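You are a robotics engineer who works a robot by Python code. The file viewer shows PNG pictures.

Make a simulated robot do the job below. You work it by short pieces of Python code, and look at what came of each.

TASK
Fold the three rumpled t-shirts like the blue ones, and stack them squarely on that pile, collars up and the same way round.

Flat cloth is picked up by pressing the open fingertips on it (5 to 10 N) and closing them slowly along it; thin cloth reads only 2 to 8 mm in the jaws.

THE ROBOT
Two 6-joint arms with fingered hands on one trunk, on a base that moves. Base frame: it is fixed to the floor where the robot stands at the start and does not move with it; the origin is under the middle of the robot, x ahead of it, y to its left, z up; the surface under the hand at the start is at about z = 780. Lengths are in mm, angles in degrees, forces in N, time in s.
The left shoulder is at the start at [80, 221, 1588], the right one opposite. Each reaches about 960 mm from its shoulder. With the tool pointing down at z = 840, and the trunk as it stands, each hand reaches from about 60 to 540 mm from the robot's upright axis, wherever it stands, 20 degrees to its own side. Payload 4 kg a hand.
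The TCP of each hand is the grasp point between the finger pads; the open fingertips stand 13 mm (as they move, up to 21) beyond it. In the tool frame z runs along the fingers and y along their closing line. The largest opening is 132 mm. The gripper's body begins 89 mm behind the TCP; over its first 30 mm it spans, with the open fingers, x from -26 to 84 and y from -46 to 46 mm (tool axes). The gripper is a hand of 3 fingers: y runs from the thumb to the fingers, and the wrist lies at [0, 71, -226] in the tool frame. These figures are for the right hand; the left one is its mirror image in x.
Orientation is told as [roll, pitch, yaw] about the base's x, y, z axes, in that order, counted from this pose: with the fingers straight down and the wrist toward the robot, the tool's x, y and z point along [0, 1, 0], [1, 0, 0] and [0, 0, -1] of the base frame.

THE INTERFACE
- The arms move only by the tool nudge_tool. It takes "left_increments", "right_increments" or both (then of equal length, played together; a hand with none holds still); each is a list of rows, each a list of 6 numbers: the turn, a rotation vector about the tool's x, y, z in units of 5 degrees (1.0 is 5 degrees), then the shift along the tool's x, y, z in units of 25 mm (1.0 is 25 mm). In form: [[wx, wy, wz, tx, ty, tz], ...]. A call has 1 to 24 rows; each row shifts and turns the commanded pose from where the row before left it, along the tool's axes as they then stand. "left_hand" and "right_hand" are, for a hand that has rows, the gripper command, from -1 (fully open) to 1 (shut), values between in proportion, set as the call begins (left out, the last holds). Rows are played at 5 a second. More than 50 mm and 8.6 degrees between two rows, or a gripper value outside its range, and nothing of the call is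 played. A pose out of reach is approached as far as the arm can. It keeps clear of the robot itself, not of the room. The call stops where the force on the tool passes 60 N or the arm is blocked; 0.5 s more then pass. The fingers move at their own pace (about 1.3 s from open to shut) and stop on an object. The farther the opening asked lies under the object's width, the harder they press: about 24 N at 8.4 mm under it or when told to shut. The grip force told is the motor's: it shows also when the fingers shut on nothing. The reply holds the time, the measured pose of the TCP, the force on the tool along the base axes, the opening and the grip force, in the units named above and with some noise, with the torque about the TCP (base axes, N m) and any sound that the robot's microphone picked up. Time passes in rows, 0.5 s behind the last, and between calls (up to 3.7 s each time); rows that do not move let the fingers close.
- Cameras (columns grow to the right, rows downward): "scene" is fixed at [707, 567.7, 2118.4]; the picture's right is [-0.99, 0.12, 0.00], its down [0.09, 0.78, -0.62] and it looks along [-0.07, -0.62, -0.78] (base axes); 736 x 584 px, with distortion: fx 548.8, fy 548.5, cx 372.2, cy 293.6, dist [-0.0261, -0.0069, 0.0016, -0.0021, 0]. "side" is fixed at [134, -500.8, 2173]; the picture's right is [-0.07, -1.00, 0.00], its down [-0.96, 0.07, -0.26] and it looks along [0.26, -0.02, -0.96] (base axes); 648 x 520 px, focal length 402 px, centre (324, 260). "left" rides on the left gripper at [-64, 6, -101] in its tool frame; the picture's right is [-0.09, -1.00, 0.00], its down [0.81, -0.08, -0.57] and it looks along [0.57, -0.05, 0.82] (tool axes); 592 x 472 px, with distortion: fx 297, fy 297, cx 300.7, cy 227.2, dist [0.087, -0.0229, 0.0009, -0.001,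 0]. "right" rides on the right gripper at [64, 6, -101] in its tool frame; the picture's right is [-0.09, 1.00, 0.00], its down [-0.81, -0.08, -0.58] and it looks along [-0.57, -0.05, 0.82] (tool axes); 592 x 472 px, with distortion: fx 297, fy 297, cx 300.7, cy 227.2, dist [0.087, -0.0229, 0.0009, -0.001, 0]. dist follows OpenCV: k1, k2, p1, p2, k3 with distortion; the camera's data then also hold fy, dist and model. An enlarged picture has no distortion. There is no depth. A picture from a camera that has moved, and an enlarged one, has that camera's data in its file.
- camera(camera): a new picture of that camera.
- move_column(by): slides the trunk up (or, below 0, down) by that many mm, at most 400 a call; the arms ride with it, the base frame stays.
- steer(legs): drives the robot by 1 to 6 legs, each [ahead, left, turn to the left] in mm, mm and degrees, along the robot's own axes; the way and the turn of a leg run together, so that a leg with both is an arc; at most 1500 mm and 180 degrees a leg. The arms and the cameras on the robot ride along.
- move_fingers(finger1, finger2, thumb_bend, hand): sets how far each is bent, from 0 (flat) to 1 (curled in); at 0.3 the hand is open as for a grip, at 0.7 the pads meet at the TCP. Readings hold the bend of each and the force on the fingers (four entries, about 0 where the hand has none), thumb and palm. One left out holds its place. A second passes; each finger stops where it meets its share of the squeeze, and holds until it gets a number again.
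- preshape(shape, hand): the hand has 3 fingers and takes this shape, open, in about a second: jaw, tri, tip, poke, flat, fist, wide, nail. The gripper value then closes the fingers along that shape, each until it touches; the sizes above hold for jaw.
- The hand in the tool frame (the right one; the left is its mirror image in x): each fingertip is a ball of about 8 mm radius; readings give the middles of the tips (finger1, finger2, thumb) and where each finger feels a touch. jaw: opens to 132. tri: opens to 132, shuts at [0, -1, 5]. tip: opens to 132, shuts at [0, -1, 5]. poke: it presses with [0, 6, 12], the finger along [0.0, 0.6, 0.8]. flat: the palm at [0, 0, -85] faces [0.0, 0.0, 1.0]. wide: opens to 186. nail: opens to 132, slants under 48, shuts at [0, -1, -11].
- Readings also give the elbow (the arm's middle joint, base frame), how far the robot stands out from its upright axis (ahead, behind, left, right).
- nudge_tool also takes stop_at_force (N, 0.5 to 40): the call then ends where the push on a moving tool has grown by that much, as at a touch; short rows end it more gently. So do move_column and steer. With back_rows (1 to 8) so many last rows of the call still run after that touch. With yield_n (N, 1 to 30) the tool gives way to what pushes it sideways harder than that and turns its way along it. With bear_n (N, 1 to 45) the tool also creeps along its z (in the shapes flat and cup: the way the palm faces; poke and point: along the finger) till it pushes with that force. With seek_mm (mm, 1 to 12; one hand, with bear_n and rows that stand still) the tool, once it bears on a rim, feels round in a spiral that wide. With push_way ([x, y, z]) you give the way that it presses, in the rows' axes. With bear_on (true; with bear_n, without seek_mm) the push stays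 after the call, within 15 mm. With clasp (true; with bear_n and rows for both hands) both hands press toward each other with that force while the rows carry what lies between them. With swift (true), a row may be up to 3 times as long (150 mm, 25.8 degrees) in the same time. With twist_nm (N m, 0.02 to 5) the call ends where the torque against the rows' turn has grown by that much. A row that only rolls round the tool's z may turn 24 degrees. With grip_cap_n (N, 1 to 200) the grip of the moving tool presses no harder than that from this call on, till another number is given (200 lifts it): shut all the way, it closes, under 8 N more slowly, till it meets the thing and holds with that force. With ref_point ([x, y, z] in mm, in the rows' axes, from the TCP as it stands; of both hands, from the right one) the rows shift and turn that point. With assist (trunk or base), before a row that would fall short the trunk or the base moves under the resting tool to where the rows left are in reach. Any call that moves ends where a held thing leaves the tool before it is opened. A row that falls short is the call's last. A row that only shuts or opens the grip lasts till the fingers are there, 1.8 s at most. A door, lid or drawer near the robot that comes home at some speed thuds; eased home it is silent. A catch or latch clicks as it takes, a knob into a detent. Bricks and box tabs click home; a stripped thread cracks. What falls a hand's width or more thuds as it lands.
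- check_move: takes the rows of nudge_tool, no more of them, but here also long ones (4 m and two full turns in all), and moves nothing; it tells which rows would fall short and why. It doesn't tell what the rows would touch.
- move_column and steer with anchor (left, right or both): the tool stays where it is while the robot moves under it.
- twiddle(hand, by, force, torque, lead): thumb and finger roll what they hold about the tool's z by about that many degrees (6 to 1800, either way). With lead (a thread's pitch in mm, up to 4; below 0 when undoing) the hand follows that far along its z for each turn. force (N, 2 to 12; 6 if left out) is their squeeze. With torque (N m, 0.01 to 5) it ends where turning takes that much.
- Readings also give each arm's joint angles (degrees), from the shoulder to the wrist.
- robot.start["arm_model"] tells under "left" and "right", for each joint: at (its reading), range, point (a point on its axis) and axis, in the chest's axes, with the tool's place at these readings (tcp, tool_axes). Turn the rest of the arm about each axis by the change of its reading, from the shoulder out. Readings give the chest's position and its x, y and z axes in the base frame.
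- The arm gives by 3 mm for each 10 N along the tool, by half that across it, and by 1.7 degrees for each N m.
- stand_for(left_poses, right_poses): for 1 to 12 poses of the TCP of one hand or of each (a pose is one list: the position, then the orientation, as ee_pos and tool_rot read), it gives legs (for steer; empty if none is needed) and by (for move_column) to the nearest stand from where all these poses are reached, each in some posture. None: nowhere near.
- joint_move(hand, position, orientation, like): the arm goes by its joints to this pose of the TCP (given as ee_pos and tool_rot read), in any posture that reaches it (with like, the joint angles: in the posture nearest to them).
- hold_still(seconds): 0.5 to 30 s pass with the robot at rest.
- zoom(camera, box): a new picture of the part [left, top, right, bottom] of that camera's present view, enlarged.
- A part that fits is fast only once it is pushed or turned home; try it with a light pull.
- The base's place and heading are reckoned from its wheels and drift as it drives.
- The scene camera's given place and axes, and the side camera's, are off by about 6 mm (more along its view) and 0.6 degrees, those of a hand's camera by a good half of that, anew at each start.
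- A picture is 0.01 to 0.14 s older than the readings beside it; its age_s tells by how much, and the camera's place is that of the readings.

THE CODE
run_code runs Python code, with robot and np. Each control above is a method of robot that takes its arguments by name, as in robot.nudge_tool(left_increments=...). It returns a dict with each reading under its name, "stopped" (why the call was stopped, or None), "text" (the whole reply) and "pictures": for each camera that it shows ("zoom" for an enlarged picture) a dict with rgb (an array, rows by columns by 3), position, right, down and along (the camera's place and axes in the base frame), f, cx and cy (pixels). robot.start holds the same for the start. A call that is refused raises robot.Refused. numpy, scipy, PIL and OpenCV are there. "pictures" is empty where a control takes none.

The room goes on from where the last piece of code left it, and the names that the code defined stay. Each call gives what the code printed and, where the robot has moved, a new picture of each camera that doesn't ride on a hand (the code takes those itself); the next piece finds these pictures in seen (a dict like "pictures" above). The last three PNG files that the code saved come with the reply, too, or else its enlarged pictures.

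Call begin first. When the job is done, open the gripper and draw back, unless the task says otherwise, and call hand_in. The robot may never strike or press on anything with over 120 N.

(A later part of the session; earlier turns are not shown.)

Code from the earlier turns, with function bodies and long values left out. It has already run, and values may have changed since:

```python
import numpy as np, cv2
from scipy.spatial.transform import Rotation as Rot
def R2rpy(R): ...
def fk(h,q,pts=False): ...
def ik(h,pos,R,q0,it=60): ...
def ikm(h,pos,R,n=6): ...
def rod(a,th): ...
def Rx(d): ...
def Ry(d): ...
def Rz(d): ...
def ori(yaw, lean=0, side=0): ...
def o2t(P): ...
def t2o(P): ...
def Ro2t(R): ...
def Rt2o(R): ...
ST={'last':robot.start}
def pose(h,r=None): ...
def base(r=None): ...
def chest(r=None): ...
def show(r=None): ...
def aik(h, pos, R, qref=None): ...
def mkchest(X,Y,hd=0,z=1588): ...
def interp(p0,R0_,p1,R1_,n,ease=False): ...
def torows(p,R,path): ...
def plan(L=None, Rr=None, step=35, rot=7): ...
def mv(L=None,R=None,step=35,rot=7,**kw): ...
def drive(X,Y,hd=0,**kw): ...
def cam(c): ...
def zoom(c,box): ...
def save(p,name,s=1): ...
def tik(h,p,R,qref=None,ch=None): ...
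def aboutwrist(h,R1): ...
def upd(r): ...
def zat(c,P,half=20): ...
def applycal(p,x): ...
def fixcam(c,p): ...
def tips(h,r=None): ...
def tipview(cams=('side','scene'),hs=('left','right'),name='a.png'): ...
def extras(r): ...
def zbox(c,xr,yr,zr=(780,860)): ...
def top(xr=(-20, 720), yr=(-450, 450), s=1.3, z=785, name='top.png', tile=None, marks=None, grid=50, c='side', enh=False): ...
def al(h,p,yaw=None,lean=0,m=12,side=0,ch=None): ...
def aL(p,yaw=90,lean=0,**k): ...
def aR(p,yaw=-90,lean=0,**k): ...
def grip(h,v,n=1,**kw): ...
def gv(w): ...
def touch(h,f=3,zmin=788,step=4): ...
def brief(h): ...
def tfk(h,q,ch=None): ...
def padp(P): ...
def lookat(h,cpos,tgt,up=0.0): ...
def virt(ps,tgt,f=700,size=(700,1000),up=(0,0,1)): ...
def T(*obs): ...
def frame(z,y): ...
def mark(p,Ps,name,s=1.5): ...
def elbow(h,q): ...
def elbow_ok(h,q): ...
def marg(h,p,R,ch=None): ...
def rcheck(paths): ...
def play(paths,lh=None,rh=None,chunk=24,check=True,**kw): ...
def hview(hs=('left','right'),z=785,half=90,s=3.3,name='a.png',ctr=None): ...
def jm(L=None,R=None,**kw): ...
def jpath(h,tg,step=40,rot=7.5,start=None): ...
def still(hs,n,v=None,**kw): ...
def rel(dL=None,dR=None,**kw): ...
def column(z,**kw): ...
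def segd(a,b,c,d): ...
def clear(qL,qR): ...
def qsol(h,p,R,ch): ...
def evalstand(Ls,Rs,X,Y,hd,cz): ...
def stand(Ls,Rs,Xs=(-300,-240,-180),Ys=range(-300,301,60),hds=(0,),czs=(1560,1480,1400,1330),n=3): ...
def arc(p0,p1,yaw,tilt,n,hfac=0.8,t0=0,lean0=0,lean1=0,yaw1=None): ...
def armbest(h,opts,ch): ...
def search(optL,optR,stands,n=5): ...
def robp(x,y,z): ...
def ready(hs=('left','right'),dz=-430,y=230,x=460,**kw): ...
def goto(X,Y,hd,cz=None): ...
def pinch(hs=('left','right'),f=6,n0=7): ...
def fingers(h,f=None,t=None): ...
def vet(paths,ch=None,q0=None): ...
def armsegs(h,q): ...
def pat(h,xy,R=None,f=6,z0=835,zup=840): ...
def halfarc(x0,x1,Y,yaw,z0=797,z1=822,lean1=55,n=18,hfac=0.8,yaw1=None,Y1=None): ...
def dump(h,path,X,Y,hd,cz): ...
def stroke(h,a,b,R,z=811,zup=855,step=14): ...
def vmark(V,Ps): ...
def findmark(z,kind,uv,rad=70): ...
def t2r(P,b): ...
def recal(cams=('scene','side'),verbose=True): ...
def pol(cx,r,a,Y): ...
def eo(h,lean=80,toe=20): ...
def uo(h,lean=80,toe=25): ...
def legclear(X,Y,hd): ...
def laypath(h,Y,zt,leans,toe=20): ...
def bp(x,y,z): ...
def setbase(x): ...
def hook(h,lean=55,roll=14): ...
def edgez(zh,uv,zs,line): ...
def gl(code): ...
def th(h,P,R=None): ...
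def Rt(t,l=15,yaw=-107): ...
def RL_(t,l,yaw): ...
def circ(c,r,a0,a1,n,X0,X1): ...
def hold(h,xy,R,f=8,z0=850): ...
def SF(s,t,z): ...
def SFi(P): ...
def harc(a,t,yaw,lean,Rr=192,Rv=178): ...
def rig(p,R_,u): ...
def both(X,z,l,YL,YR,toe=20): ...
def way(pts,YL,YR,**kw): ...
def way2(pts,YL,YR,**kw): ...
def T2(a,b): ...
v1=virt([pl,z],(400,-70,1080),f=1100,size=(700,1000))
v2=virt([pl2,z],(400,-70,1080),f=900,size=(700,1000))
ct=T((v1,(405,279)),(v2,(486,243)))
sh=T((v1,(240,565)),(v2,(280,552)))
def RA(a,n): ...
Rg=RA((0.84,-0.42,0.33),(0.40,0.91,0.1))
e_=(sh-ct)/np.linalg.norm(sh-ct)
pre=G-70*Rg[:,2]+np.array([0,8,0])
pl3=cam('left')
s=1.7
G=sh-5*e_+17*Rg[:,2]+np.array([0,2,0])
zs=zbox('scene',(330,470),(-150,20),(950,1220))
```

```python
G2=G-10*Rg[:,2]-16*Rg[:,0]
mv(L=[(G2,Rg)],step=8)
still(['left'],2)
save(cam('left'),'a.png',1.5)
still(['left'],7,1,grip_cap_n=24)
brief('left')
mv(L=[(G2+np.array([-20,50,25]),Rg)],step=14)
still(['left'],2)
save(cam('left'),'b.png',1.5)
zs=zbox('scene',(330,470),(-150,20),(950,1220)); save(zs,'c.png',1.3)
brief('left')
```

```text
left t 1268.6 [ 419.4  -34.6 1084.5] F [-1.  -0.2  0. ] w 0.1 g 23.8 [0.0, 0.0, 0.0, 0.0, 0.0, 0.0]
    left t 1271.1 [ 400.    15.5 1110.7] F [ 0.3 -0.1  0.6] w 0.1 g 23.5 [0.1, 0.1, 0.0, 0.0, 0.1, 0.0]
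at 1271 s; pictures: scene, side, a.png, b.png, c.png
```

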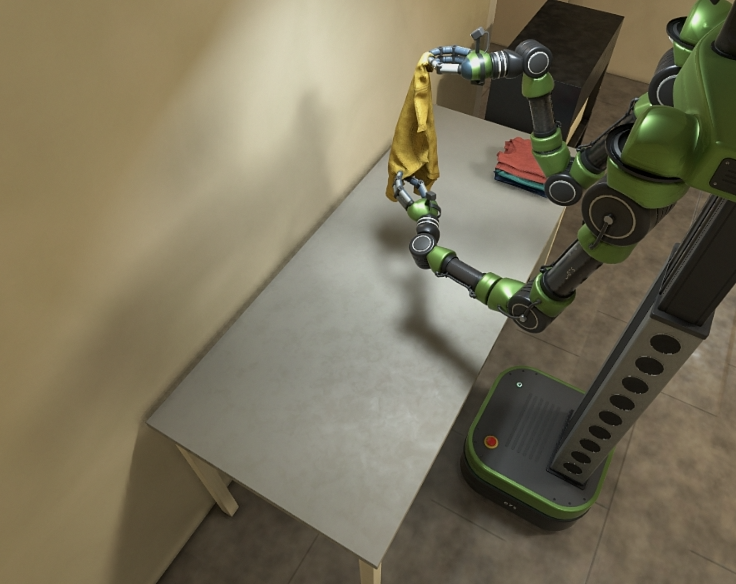

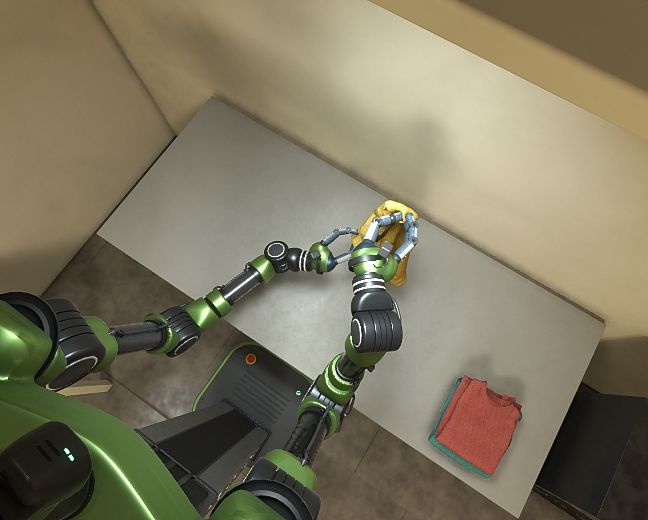

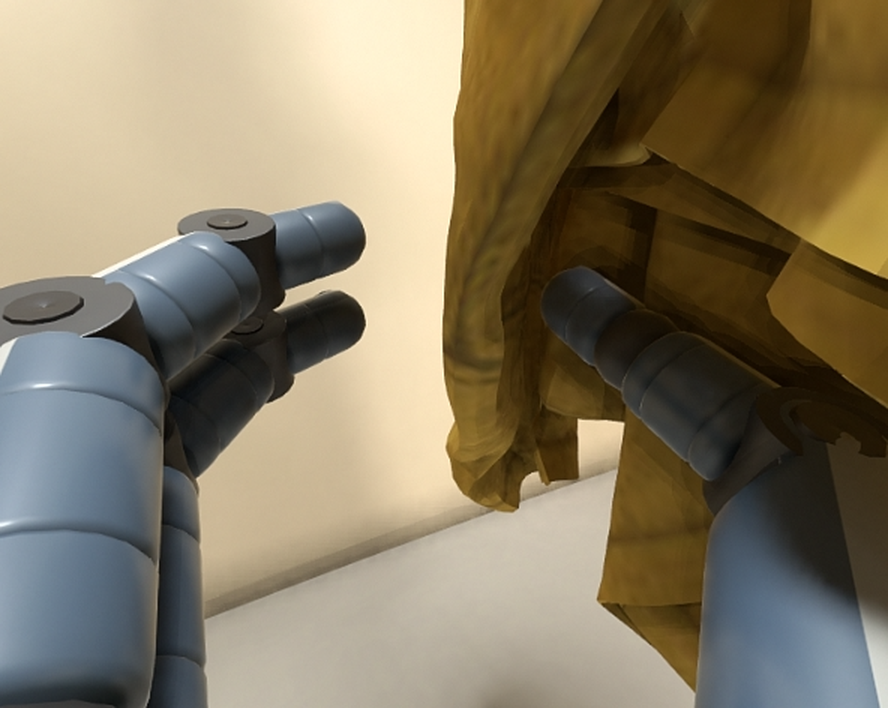

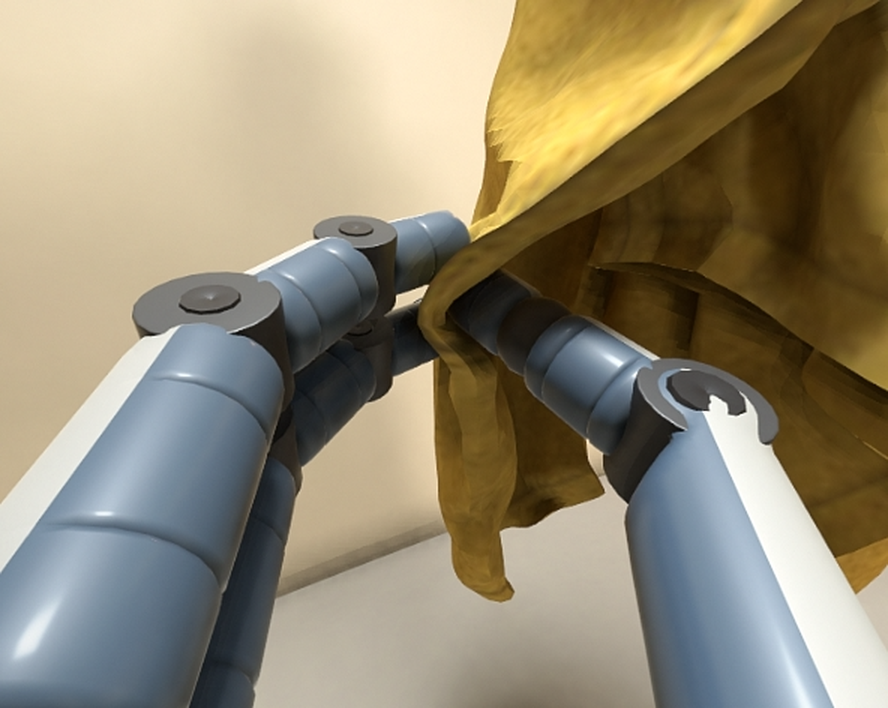

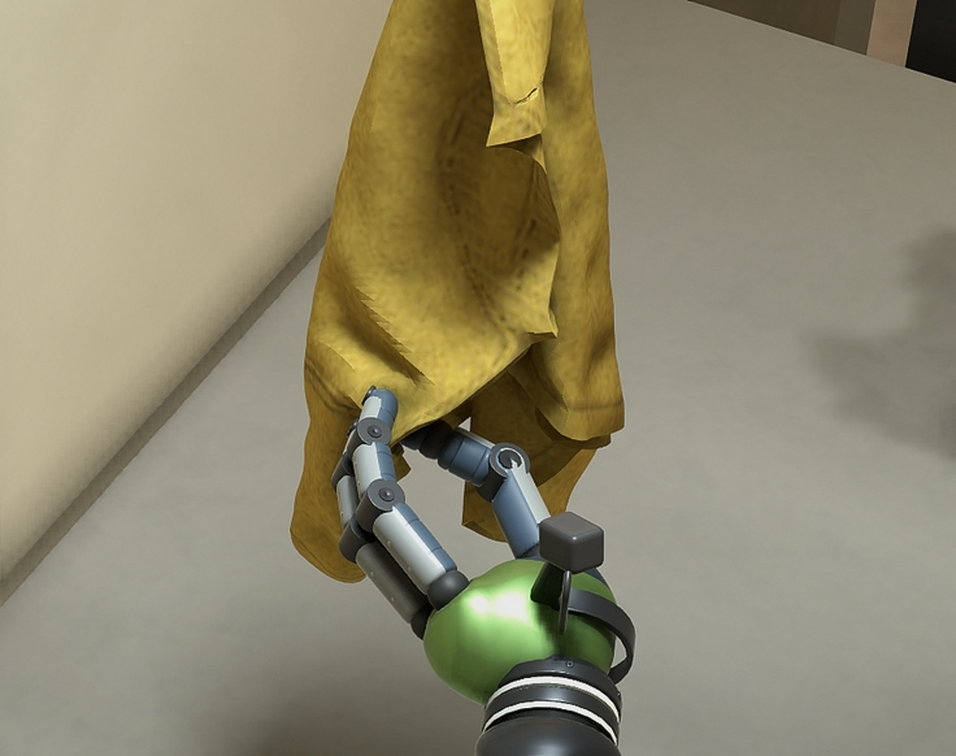

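```python
from scipy.spatial.transform import Slerp
def slerp(Ra,Rb,u): return Slerp([0,1],Rot.from_matrix([Ra,Rb]))([u]).as_matrix()[0]
pL,RLc=pose('left'); pR,RRc=pose('right')
RLt=eo('left',65,20)
Ls=[];Rs=[]
a0=np.degrees(np.arctan2(pL[2]-pR[2],pL[1]-pR[1])); print(a0,np.linalg.norm(pL-pR))
for i in range(1,7):
    u=i/6; r=pR+u*(np.array([380,-130,1310])-pR); a=np.radians(a0*(1-u))
    l=r+np.array([20*(1-u),335*np.cos(a),335*np.sin(a)])
    Ls.append((l,slerp(RLc,RLt,u))); Rs.append((r,slerp(RRc,Rz(20)@ori(-90,72),u)))
q=np.array(ST['last']['left_joint angles'])
for p_,R_ in Ls:
    s_=tik('left',p_,R_,q); q=s_[0][0]; print(p_.round(),q.round(),round(s_[0][1],1))
q=np.array(ST['last']['right_joint angles'])
for p_,R_ in Rs:
    s_=tik('right',p_,R_,q); q=s_[0][0]; print(p_.round(),q.round(),round(s_[0][1],1))
```

```text
-72.74834001349349 325.48476154806394
[ 396.   75. 1110.] [ -5.   4.   0.  86.  87. -62. -20.] 52.9
[ 393.  125. 1133.] [  2.   4.   0.  98.  69. -73. -10.] 42.3
[ 390.  164. 1167.] [  6.   6.   0. 109.  56. -85.  -3.] 29.6
[ 386.  192. 1209.] [  7.  11.   0. 117.  45. -99.   1.] 15.8
[ 383.  206. 1258.] [   5.   18.    0.  123.   33. -114.    3.] 1.0
[ 380.  205. 1310.] [   0.   27.    0.  126.   20. -129.   -1.] -13.8
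[ 379.  -89. 1402.] [  2.  19.   0. 136.  46. -80.  78.] 10.9
[ 379.  -97. 1384.] [  5.  18.   0. 134.  52. -82.  75.] 12.7
[ 380. -105. 1365.] [  8.  17.   0. 132.  58. -84.  72.] 14.9
[ 380. -114. 1347.] [ 11.  17.   0. 130.  63. -87.  69.] 17.5
[ 380. -122. 1328.] [ 14.  17.   0. 127.  68. -90.  66.] 20.5
[ 380. -130. 1310.] [ 16.  17.   0. 123.  72. -93.  63.] 22.2
at 1271 s; pictures: none, as the robot has not moved
```

```python
mv(L=Ls[:3],R=Rs[:3],step=25)
column(1588)
pL,RLc=pose('left'); pR,RRc=pose('right')
RLt=eo('left',80,25)
Ls=[];Rs=[]
a0=np.degrees(np.arctan2(pL[2]-pR[2],pL[1]-pR[1])); print(a0,np.linalg.norm(pL-pR))
for i in range(1,5):
    u=i/4; r=pR+u*(np.array([400,-135,1290])-pR); a=np.radians(a0*(1-u))
    l=r+np.array([10*(1-u),338*np.cos(a),338*np.sin(a)])
    Ls.append((l,slerp(RLc,RLt,u))); Rs.append((r,slerp(RRc,Rz(20)@ori(-90,72),u)))
q=np.array(ST['last']['left_joint angles'])
for p_,R_ in Ls:
    s_=tik('left',p_,R_,q); q=s_[0][0]; print(p_.round(),q.round(),round(s_[0][1],1))
mv(L=Ls,R=Rs,step=25)
still(['left','right'],3); show()
zs=zbox('scene',(350,450),(-250,300),(820,1320)); save(zs,'a.png',1.3)
zd=zbox('side',(350,450),(-250,300),(820,1320)); save(zd,'b.png',1.3)
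```

```text
-36.297868111804824 334.66669986719626
[ 393.  188. 1263.] [  8.   7.   0. 111.  48. -89.  -7.] 25.9
[ 395.  201. 1270.] [  8.   7.   0. 114.  40. -91. -11.] 24.3
[ 398.  206. 1279.] [  6.   8.   0. 117.  30. -91. -15.] 23.6
[ 400.  203. 1290.] [  2.   8.   0. 120.  20. -91. -18.] 23.7
t=1280.3 stopped: None base [-2.517e+02  6.160e+01 -2.000e-01] chestz 1583.7
  left [ 398.9  203.4 1290.3] rpy [-23. -80.  -1.] F [-0.5  0.2 -0.1] w 0.1 g 24.1 q [  2   7 121  20 -91 -18]
  right [ 398.5 -135.8 1291. ] rpy [ 72.  -0. -70.] F [ 0.8 -0.8  0.1] w 0.0 g 23.5 q [ 17   9 112  72 -87  44]
at 1282 s; pictures: scene, side, a.png, b.png
```

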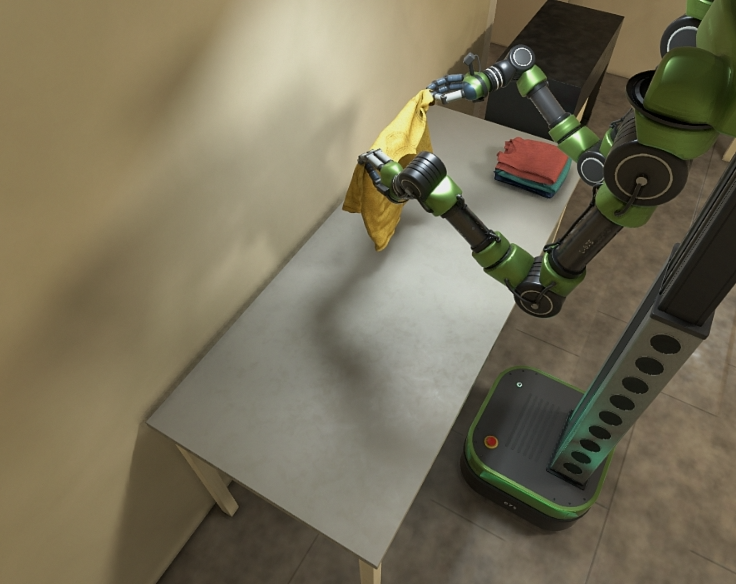

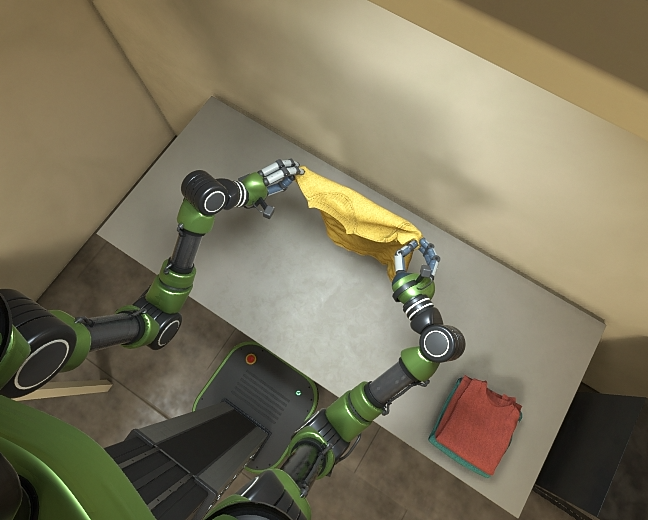

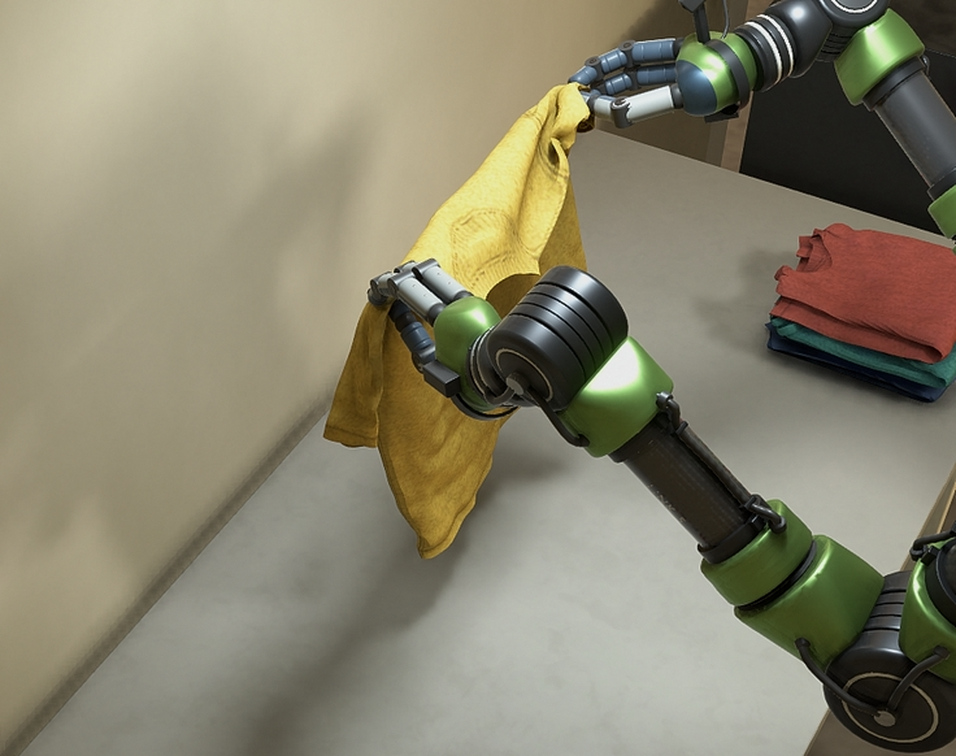

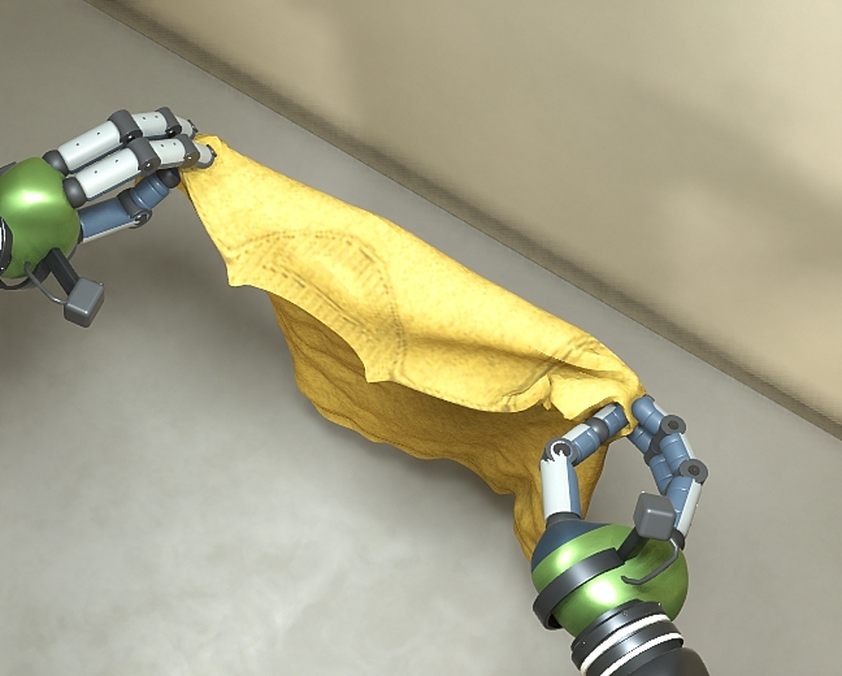

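```python
pL,RLc=pose('left'); pR,RRc=pose('right')
RLt=Rz(-10)@eo('left',95,20); RRt=Rz(25)@ori(-90,85)
Ls=[];Rs=[]
for i in range(1,7):
    u=i/6; l=pL+u*(np.array([400,110,1420])-pL); a=np.radians(62*u)
    r=l+np.array([0,-335*np.cos(a),-335*np.sin(a)])
    Ls.append((l,slerp(RLc,RLt,u))); Rs.append((r,slerp(RRc,RRt,u)))
for h,W in(('left',Ls),('right',Rs)):
    q=np.array(ST['last'][h+'_joint angles'])
    for p_,R_ in W:
        s_=tik(h,p_,R_,q); q=s_[0][0]; print(p_.round(),q.round(),round(s_[0][1],1))
mv(L=Ls,R=Rs,step=28)
grip('right',gv(70),5)
mv(R=[(pose('right')[0]+np.array([-40,-70,20]),None),((270,-190,1150),None)],step=25)
still(['left','right'],4); show()
zs=zbox('scene',(350,450),(-50,250),(820,1440)); save(zs,'a.png',1.3)
zd=zbox('side',(350,450),(-50,250),(820,1440)); save(zd,'b.png',1.3)
```

```text
[ 399.  188. 1312.] [  0.   9.   0. 122.  19. -90. -17.] 24.5
[ 399.  172. 1334.] [ -1.   9.   0. 123.  19. -90. -16.] 23.9
[ 399.  157. 1355.] [ -3.  11.   0. 124.  18. -90. -16.] 22.8
[ 400.  141. 1377.] [ -5.  12.   0. 125.  18. -89. -15.] 21.8
[ 400.  126. 1398.] [ -7.  13.   0. 126.  17. -89. -15.] 21.1
[ 400.  110. 1420.] [ -9.  15.   0. 126.  16. -88. -14.] 20.7
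[ 399. -142. 1252.] [ 18.   7.   0. 106.  75. -86.  35.] 29.3
[ 399. -141. 1215.] [ 18.   6.   0. 100.  77. -84.  26.] 30.9
[ 399. -130. 1183.] [ 17.   5.   0.  94.  80. -82.  18.] 33.0
[ 400. -110. 1156.] [ 15.   5.   0.  89.  82. -79.  11.] 35.8
[ 400.  -82. 1136.] [ 11.   4.   0.  84.  85. -76.   5.] 39.3
[ 400.  -47. 1124.] [  7.   4.   0.  81.  87. -72.  -0.] 43.3
t=1292.2 stopped: None base [-2.517e+02  6.160e+01 -2.000e-01] chestz 1584.3
  left [ 399.5  110.  1421.3] rpy [160. -85. 170.] F [-0.  -0.3 -1.1] w 0.1 g 23.9 q [ -9  14 127  16 -88 -14]
  right [ 270.8 -190.9 1148. ] rpy [ 85.   0. -65.] F [-0.6 -1.3 -0.8] w 69.9 g 0.1 q [  36   -8   98   86 -100    2]
at 1294 s; pictures: scene, side, a.png, b.png
```

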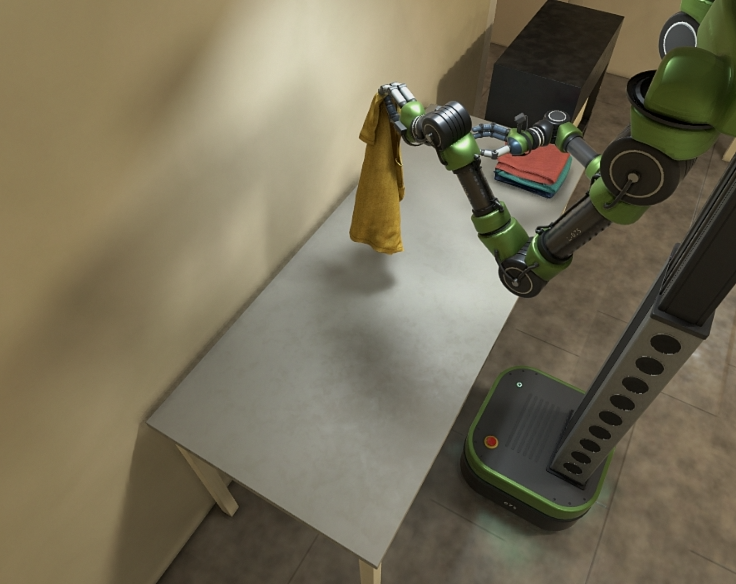

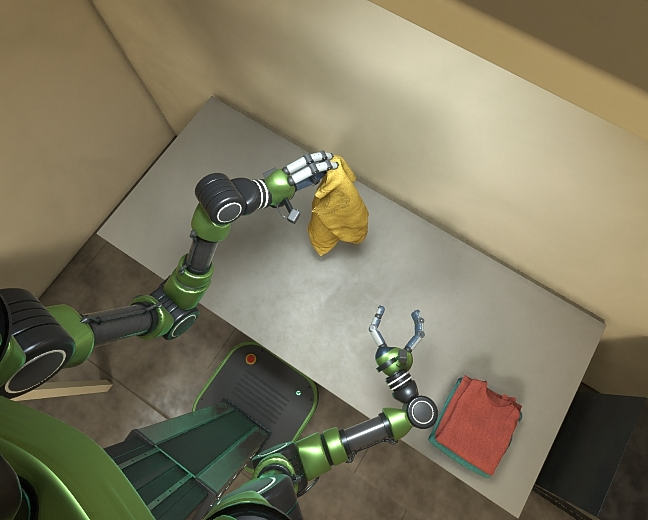

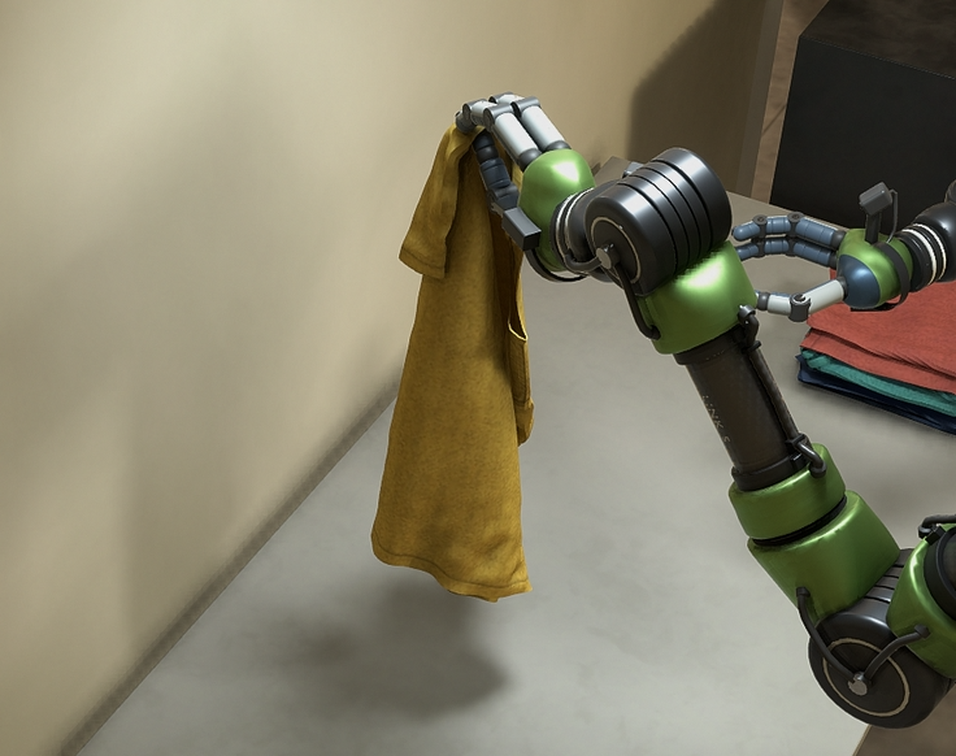

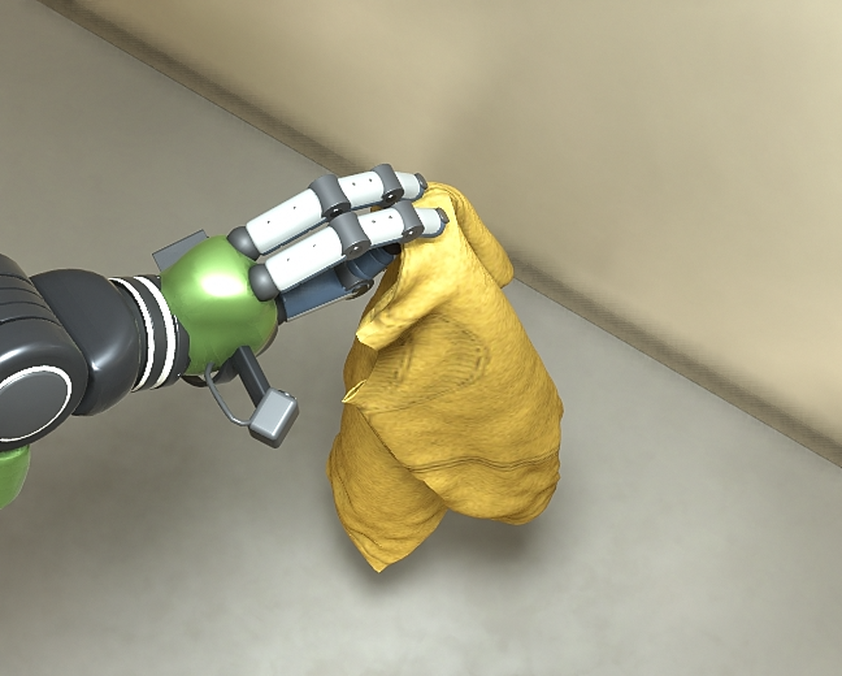

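```python
column(1500,anchor='both')
tg=(400,60,1120)
p,R_=lookat('right',np.array([190,-180,1180.]),tg); print(p.round())
jm(R=(p,R_),rh=gv(100)); still(['right'],3)
pr=cam('right'); z=zoom('right',[130,90,470,365]); v1=virt([pr,z],tg,f=800,size=(700,1000)); save(v1,'a.png')
p,R_=lookat('right',np.array([400,-240,1120.]),tg); print(p.round())
jm(R=(p,R_)); still(['right'],3)
pr2=cam('right'); z=zoom('right',[130,90,470,365]); v2=virt([pr2,z],tg,f=800,size=(700,1000)); save(v2,'b.png')
```

```text
[ 270.  -93. 1162.]
[ 405. -120. 1120.]
at 1309 s; pictures: scene, side, a.png, b.png
```

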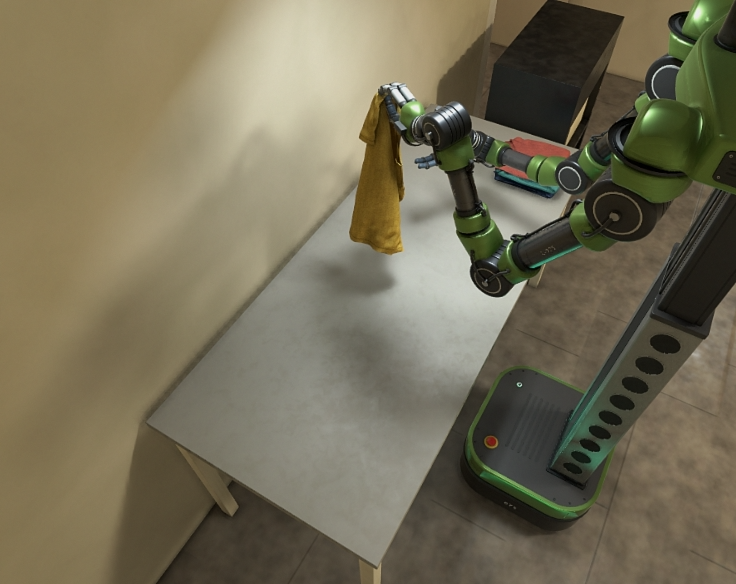

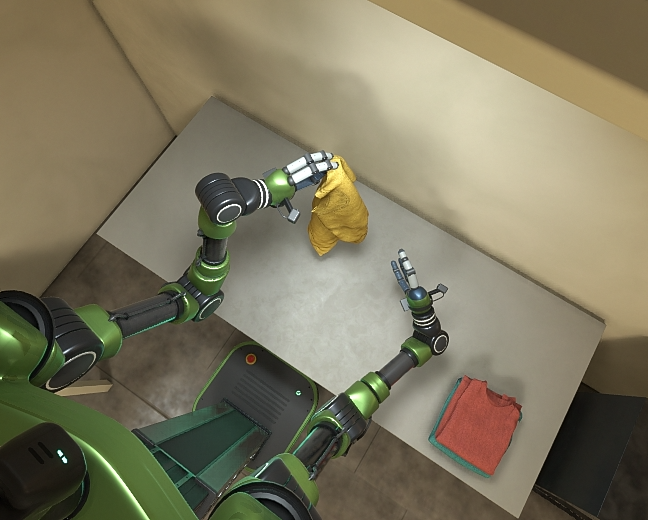

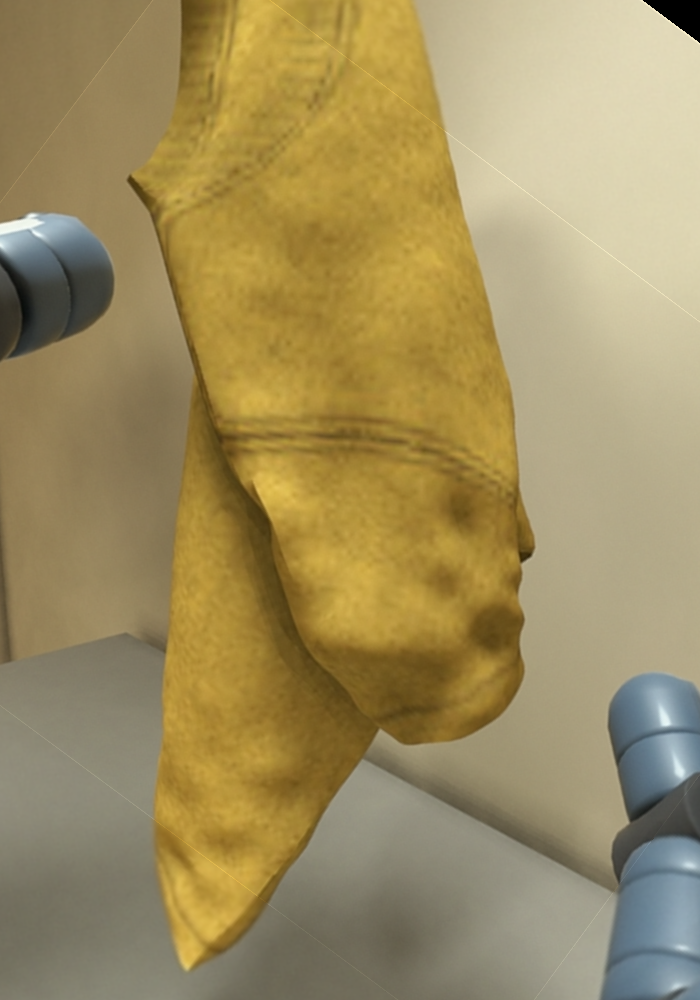

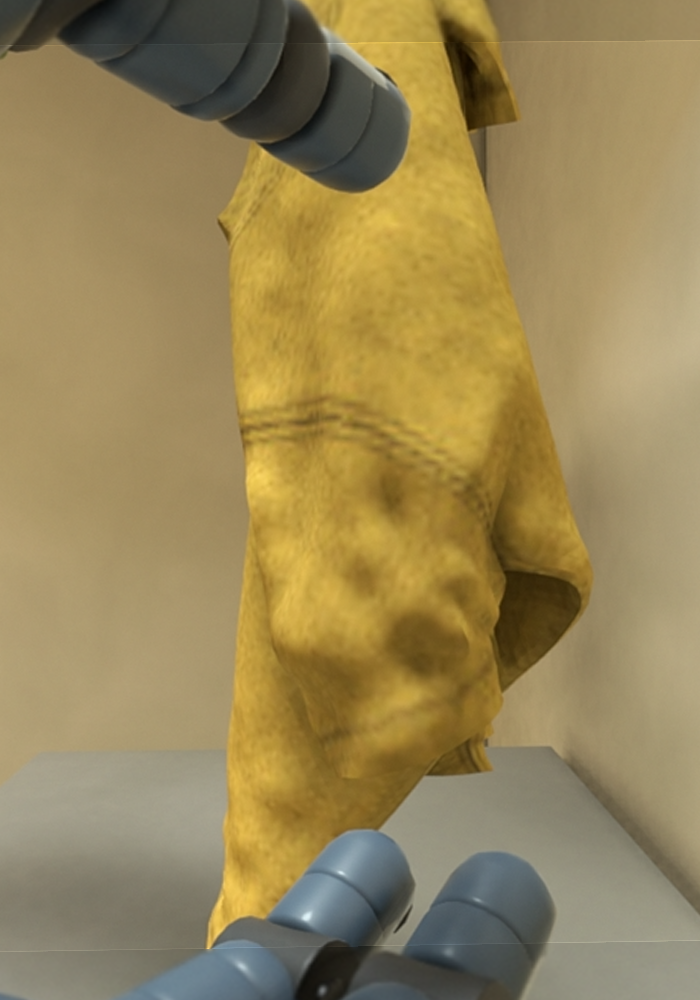

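```python
ct=T((v1,(128,180)),(v2,(218,221)))
sh=T((v1,(222,438)),(v2,(241,435)))
sm=T((v1,(390,432)),(v2,(335,413)))
e_=(sh-ct)/np.linalg.norm(sh-ct); d_=(sm-sh)/np.linalg.norm(sm-sh); n_=np.cross(e_,d_); n_/=np.linalg.norm(n_); print(e_.round(2),d_.round(2),n_.round(2))
```

```text
[ 341.  122. 1245.] [0.8 0.8]
[ 356.   85. 1146.] [0. 0.]
[ 395.   32. 1150.] [0.4 0.4]
[ 0.14 -0.35 -0.93] [ 0.59 -0.81  0.05] [-0.81 -0.58  0.09]
at 1309 s; pictures: none, as the robot has not moved
```

```python
pL,RLc=pose('left')
p,R_=lookat('right',np.array([300,-240,1150.]),(400,80,1130)); 
jm(R=(p,R_))
RLn=Rz(55)@RLc
print([(np.round(q),round(m,1)) for q,m in tik('left',np.array([420,150,1420.]),RLn,np.array(ST['last']['left_joint angles']))][:2])
jm(L=((420,150,1420),RLn))
still(['left','right'],8); show()
tg=(420,120,1130)
pr=cam('right'); z=zoom('right',[130,70,490,365]); v1=virt([pr,z],tg,f=900,size=(700,1000)); save(v1,'a.png')
zs=zbox('scene',(350,450),(50,250),(1000,1300)); save(zs,'b.png',1.3)
zd=zbox('side',(350,450),(50,250),(1000,1300)); save(zd,'c.png',1.3)
```

```text
[(array([ -31.,   32.,    0.,  115.,  -45., -104.,   26.]), np.float64(10.7)), (array([ -31.,   32.,    0.,  115.,  135.,  104., -154.]), np.float64(10.7))]
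t=1319.6 stopped: None base [-2.517e+02  6.160e+01 -2.000e-01] chestz 1504.2
  left [ 419.3  150.6 1421. ] rpy [ 160.  -85. -136.] F [-0.5 -0.2 -0.7] w 0.1 g 23.8 q [ -31   32  116  -45 -104   26]
  right [ 339.5 -125.3 1144.1] rpy [108.  68. -34.] F [-0.7  0.1  0.3] w 100.0 g 0.1 q [ 19   1  83 134 -85  48]
at 1320 s; pictures: scene, side, a.png, b.png, c.png
```

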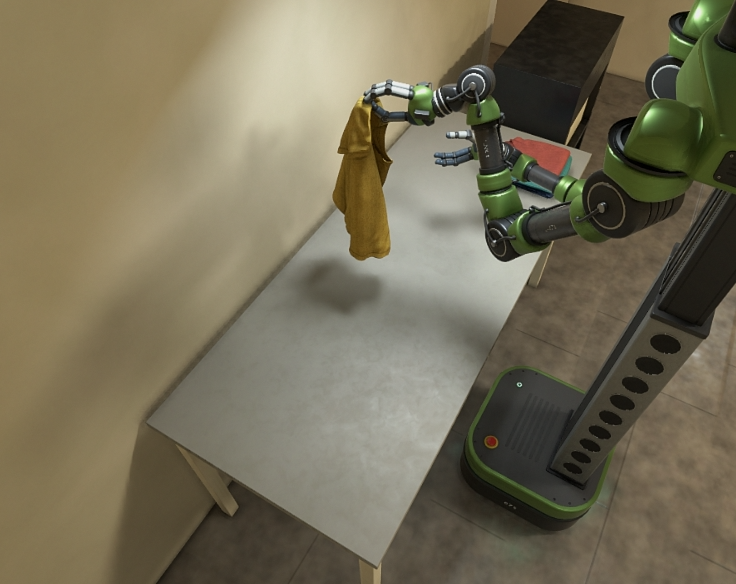

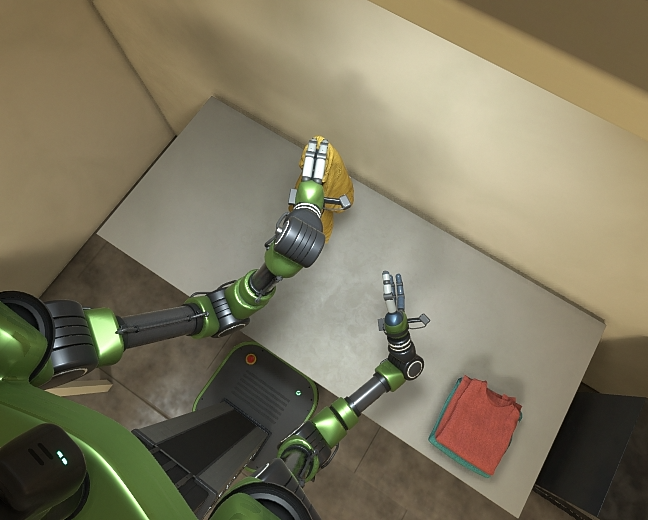

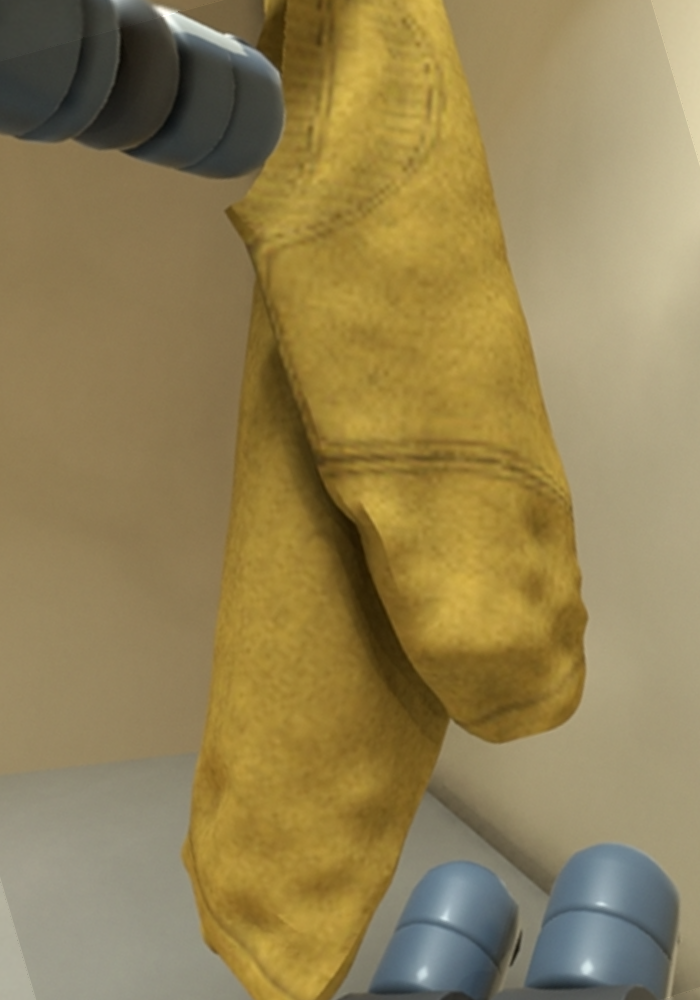

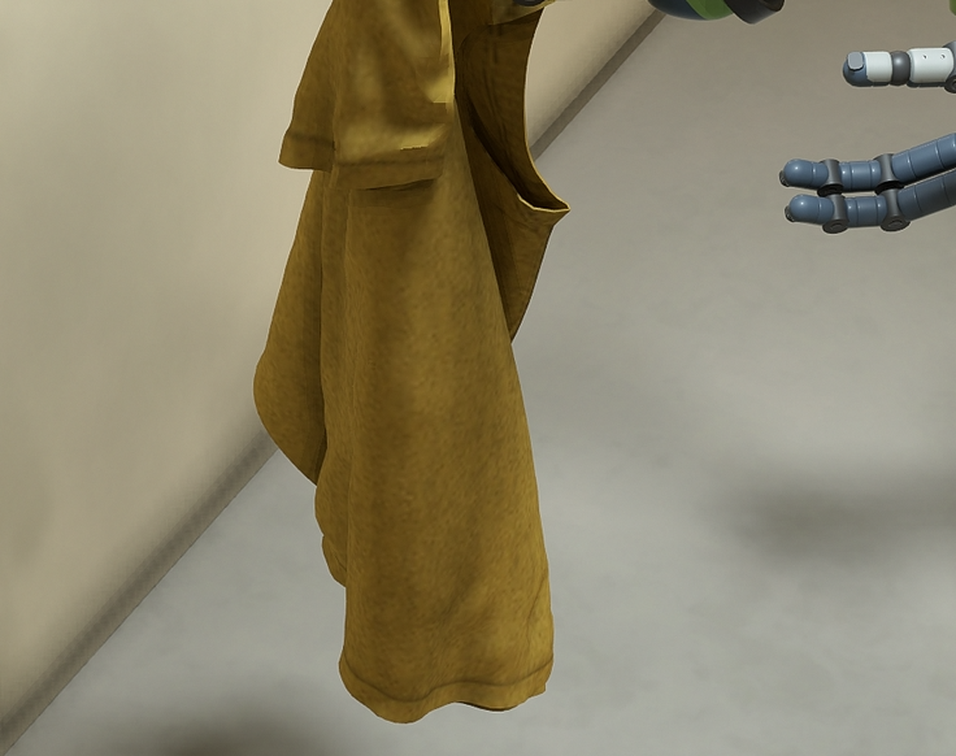

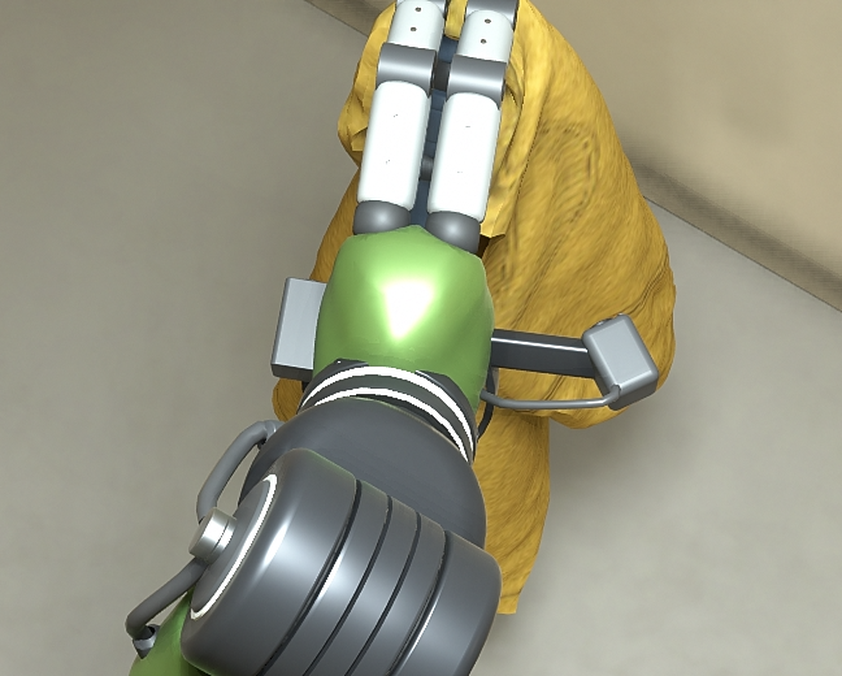

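```python
Rg=RA((0.97,0.10,0.2),(0.10,-1,0.0)); print(Rg.round(2))
pre=np.array([345,92,1140.])
for P in (pre,pre+90*Rg[:,2]): 
    s_=tik('right',P,Rg,np.array(ST['last']['right_joint angles'])); print([(np.round(q),round(m,1),round(clear(np.array(ST['last']['left_joint angles']),q))) for q,m in s_][:2])
jm(R=(pre+np.array([-20,-60,0]),Rg),rh=gv(44))
mv(R=[(pre,Rg)],step=20)
still(['right'],3)
pr3=cam('right'); save(pr3,'a.png',1.7)
brief('right')
```

```text
[[-0.2   0.1   0.97]
 [-0.02 -0.99  0.1 ]
 [ 0.98  0.    0.2 ]]
[(array([-27.,  -6.,   0.,  97., 112., -21., -27.]), np.float64(50.1), 110), (array([-27.,  -6.,   0.,  97., -68.,  21., 153.]), np.float64(19.4), 110)]
[(array([-23.,   7.,   0.,  86., 105., -24., -20.]), np.float64(58.7), 132), (array([-23.,   7.,   0.,  86., -75.,  24., 160.]), np.float64(12.4), 132)]
    right t 1325.0 [ 344.9   93.5 1140. ] F [ 0.1  0.5 -0.6] w 45.1 g 0.1 [0.1, 0.1, 0.0, 0.1, 0.1, 0.0]
at 1325 s; pictures: scene, side, a.png
```

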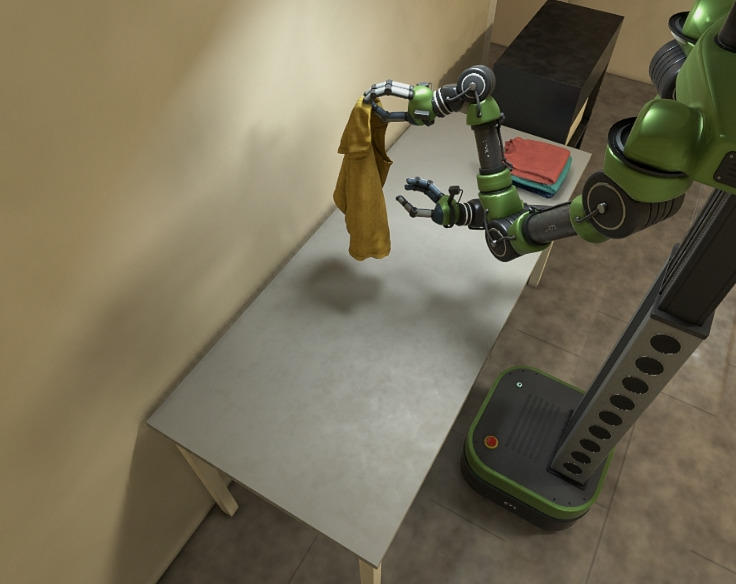

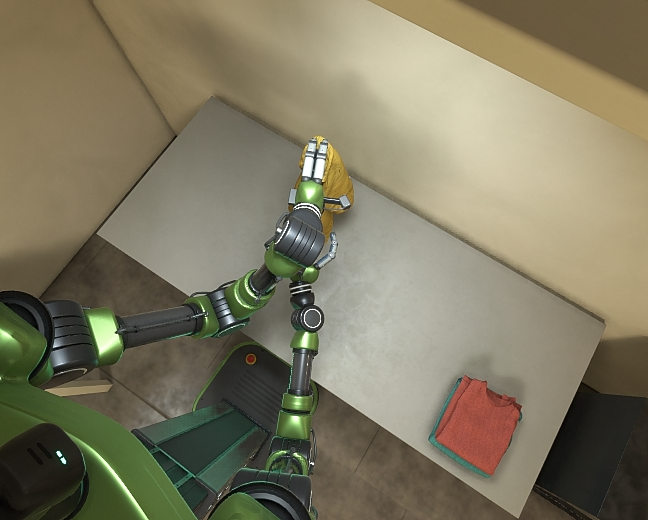

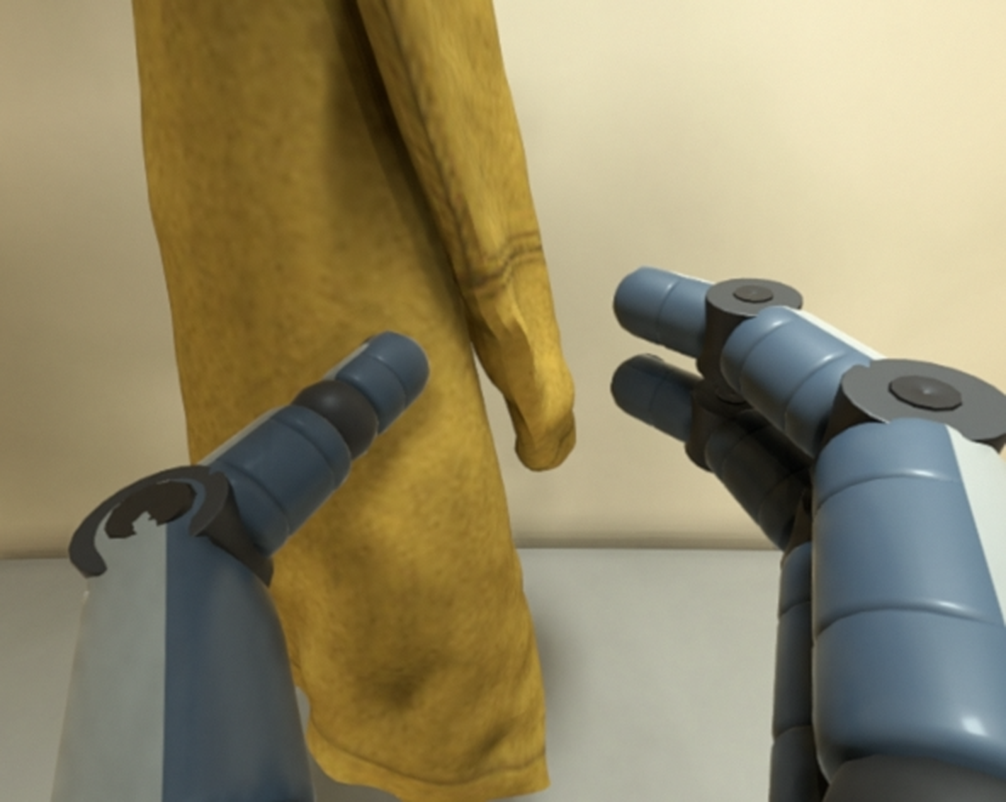

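```python
s=1.7
sh=T((v1,(318,466)),(pr3,(472/s,290/s)))
sm=T((v1,(450,455)),(pr3,(535/s,243/s)))
mv(R=[(pre+np.array([0,45,0]),Rz(-12)@Rg)],step=20); still(['right'],3)
pr4=cam('right'); save(pr4,'a.png',1.7)
```

```text
[ 404.  114. 1144.] [0. 0.]
[ 455.   96. 1150.] [1.3 1.3]
VET right row 1 limit [ 345.  123. 1140.] [-37.  -2.   0.  93. 165.  -8. -82.]
Traceback (most recent call last):
  File "code252", line 4, in <module>
    mv(R=[(pre+np.array([0,45,0]),Rz(-12)@Rg)],step=20); still(['right'],3)
    ~~^^^^^^^^^^^^^^^^^^^^^^^^^^^^^^^^^^^^^^^^^^^^^^^^^
  File "code32", line 39, in play
    if check and not (vet(paths) and rcheck(paths)): raise Exception('vet failed')
                                                     ^^^^^^^^^^^^^^^^^^^^^^^^^^^^^
Exception: vet failed
at 1325 s; pictures: none, as the robot has not moved
```

```python
mv(R=[((375,107,1141),Rg)],step=12,rh=gv(32)); still(['right'],3)
save(cam('right'),'a.png',1.5)
mv(R=[((395,109,1145),Rg),((419,108,1150),Rg)],step=8); still(['right'],3)
save(cam('right'),'b.png',1.5)
zs=zbox('scene',(350,450),(50,200),(1080,1250)); save(zs,'c.png',1.3)
brief('right')
```

```text
right t 1329.7 [ 416.8  107.  1148.4] F [ 0.1 -0.6  0.4] w 31.1 g 0.1 [0.1, 0.1, 0.1, 0.0, 0.0, 0.0]
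at 1331 s; pictures: scene, side, a.png, b.png, c.png
```

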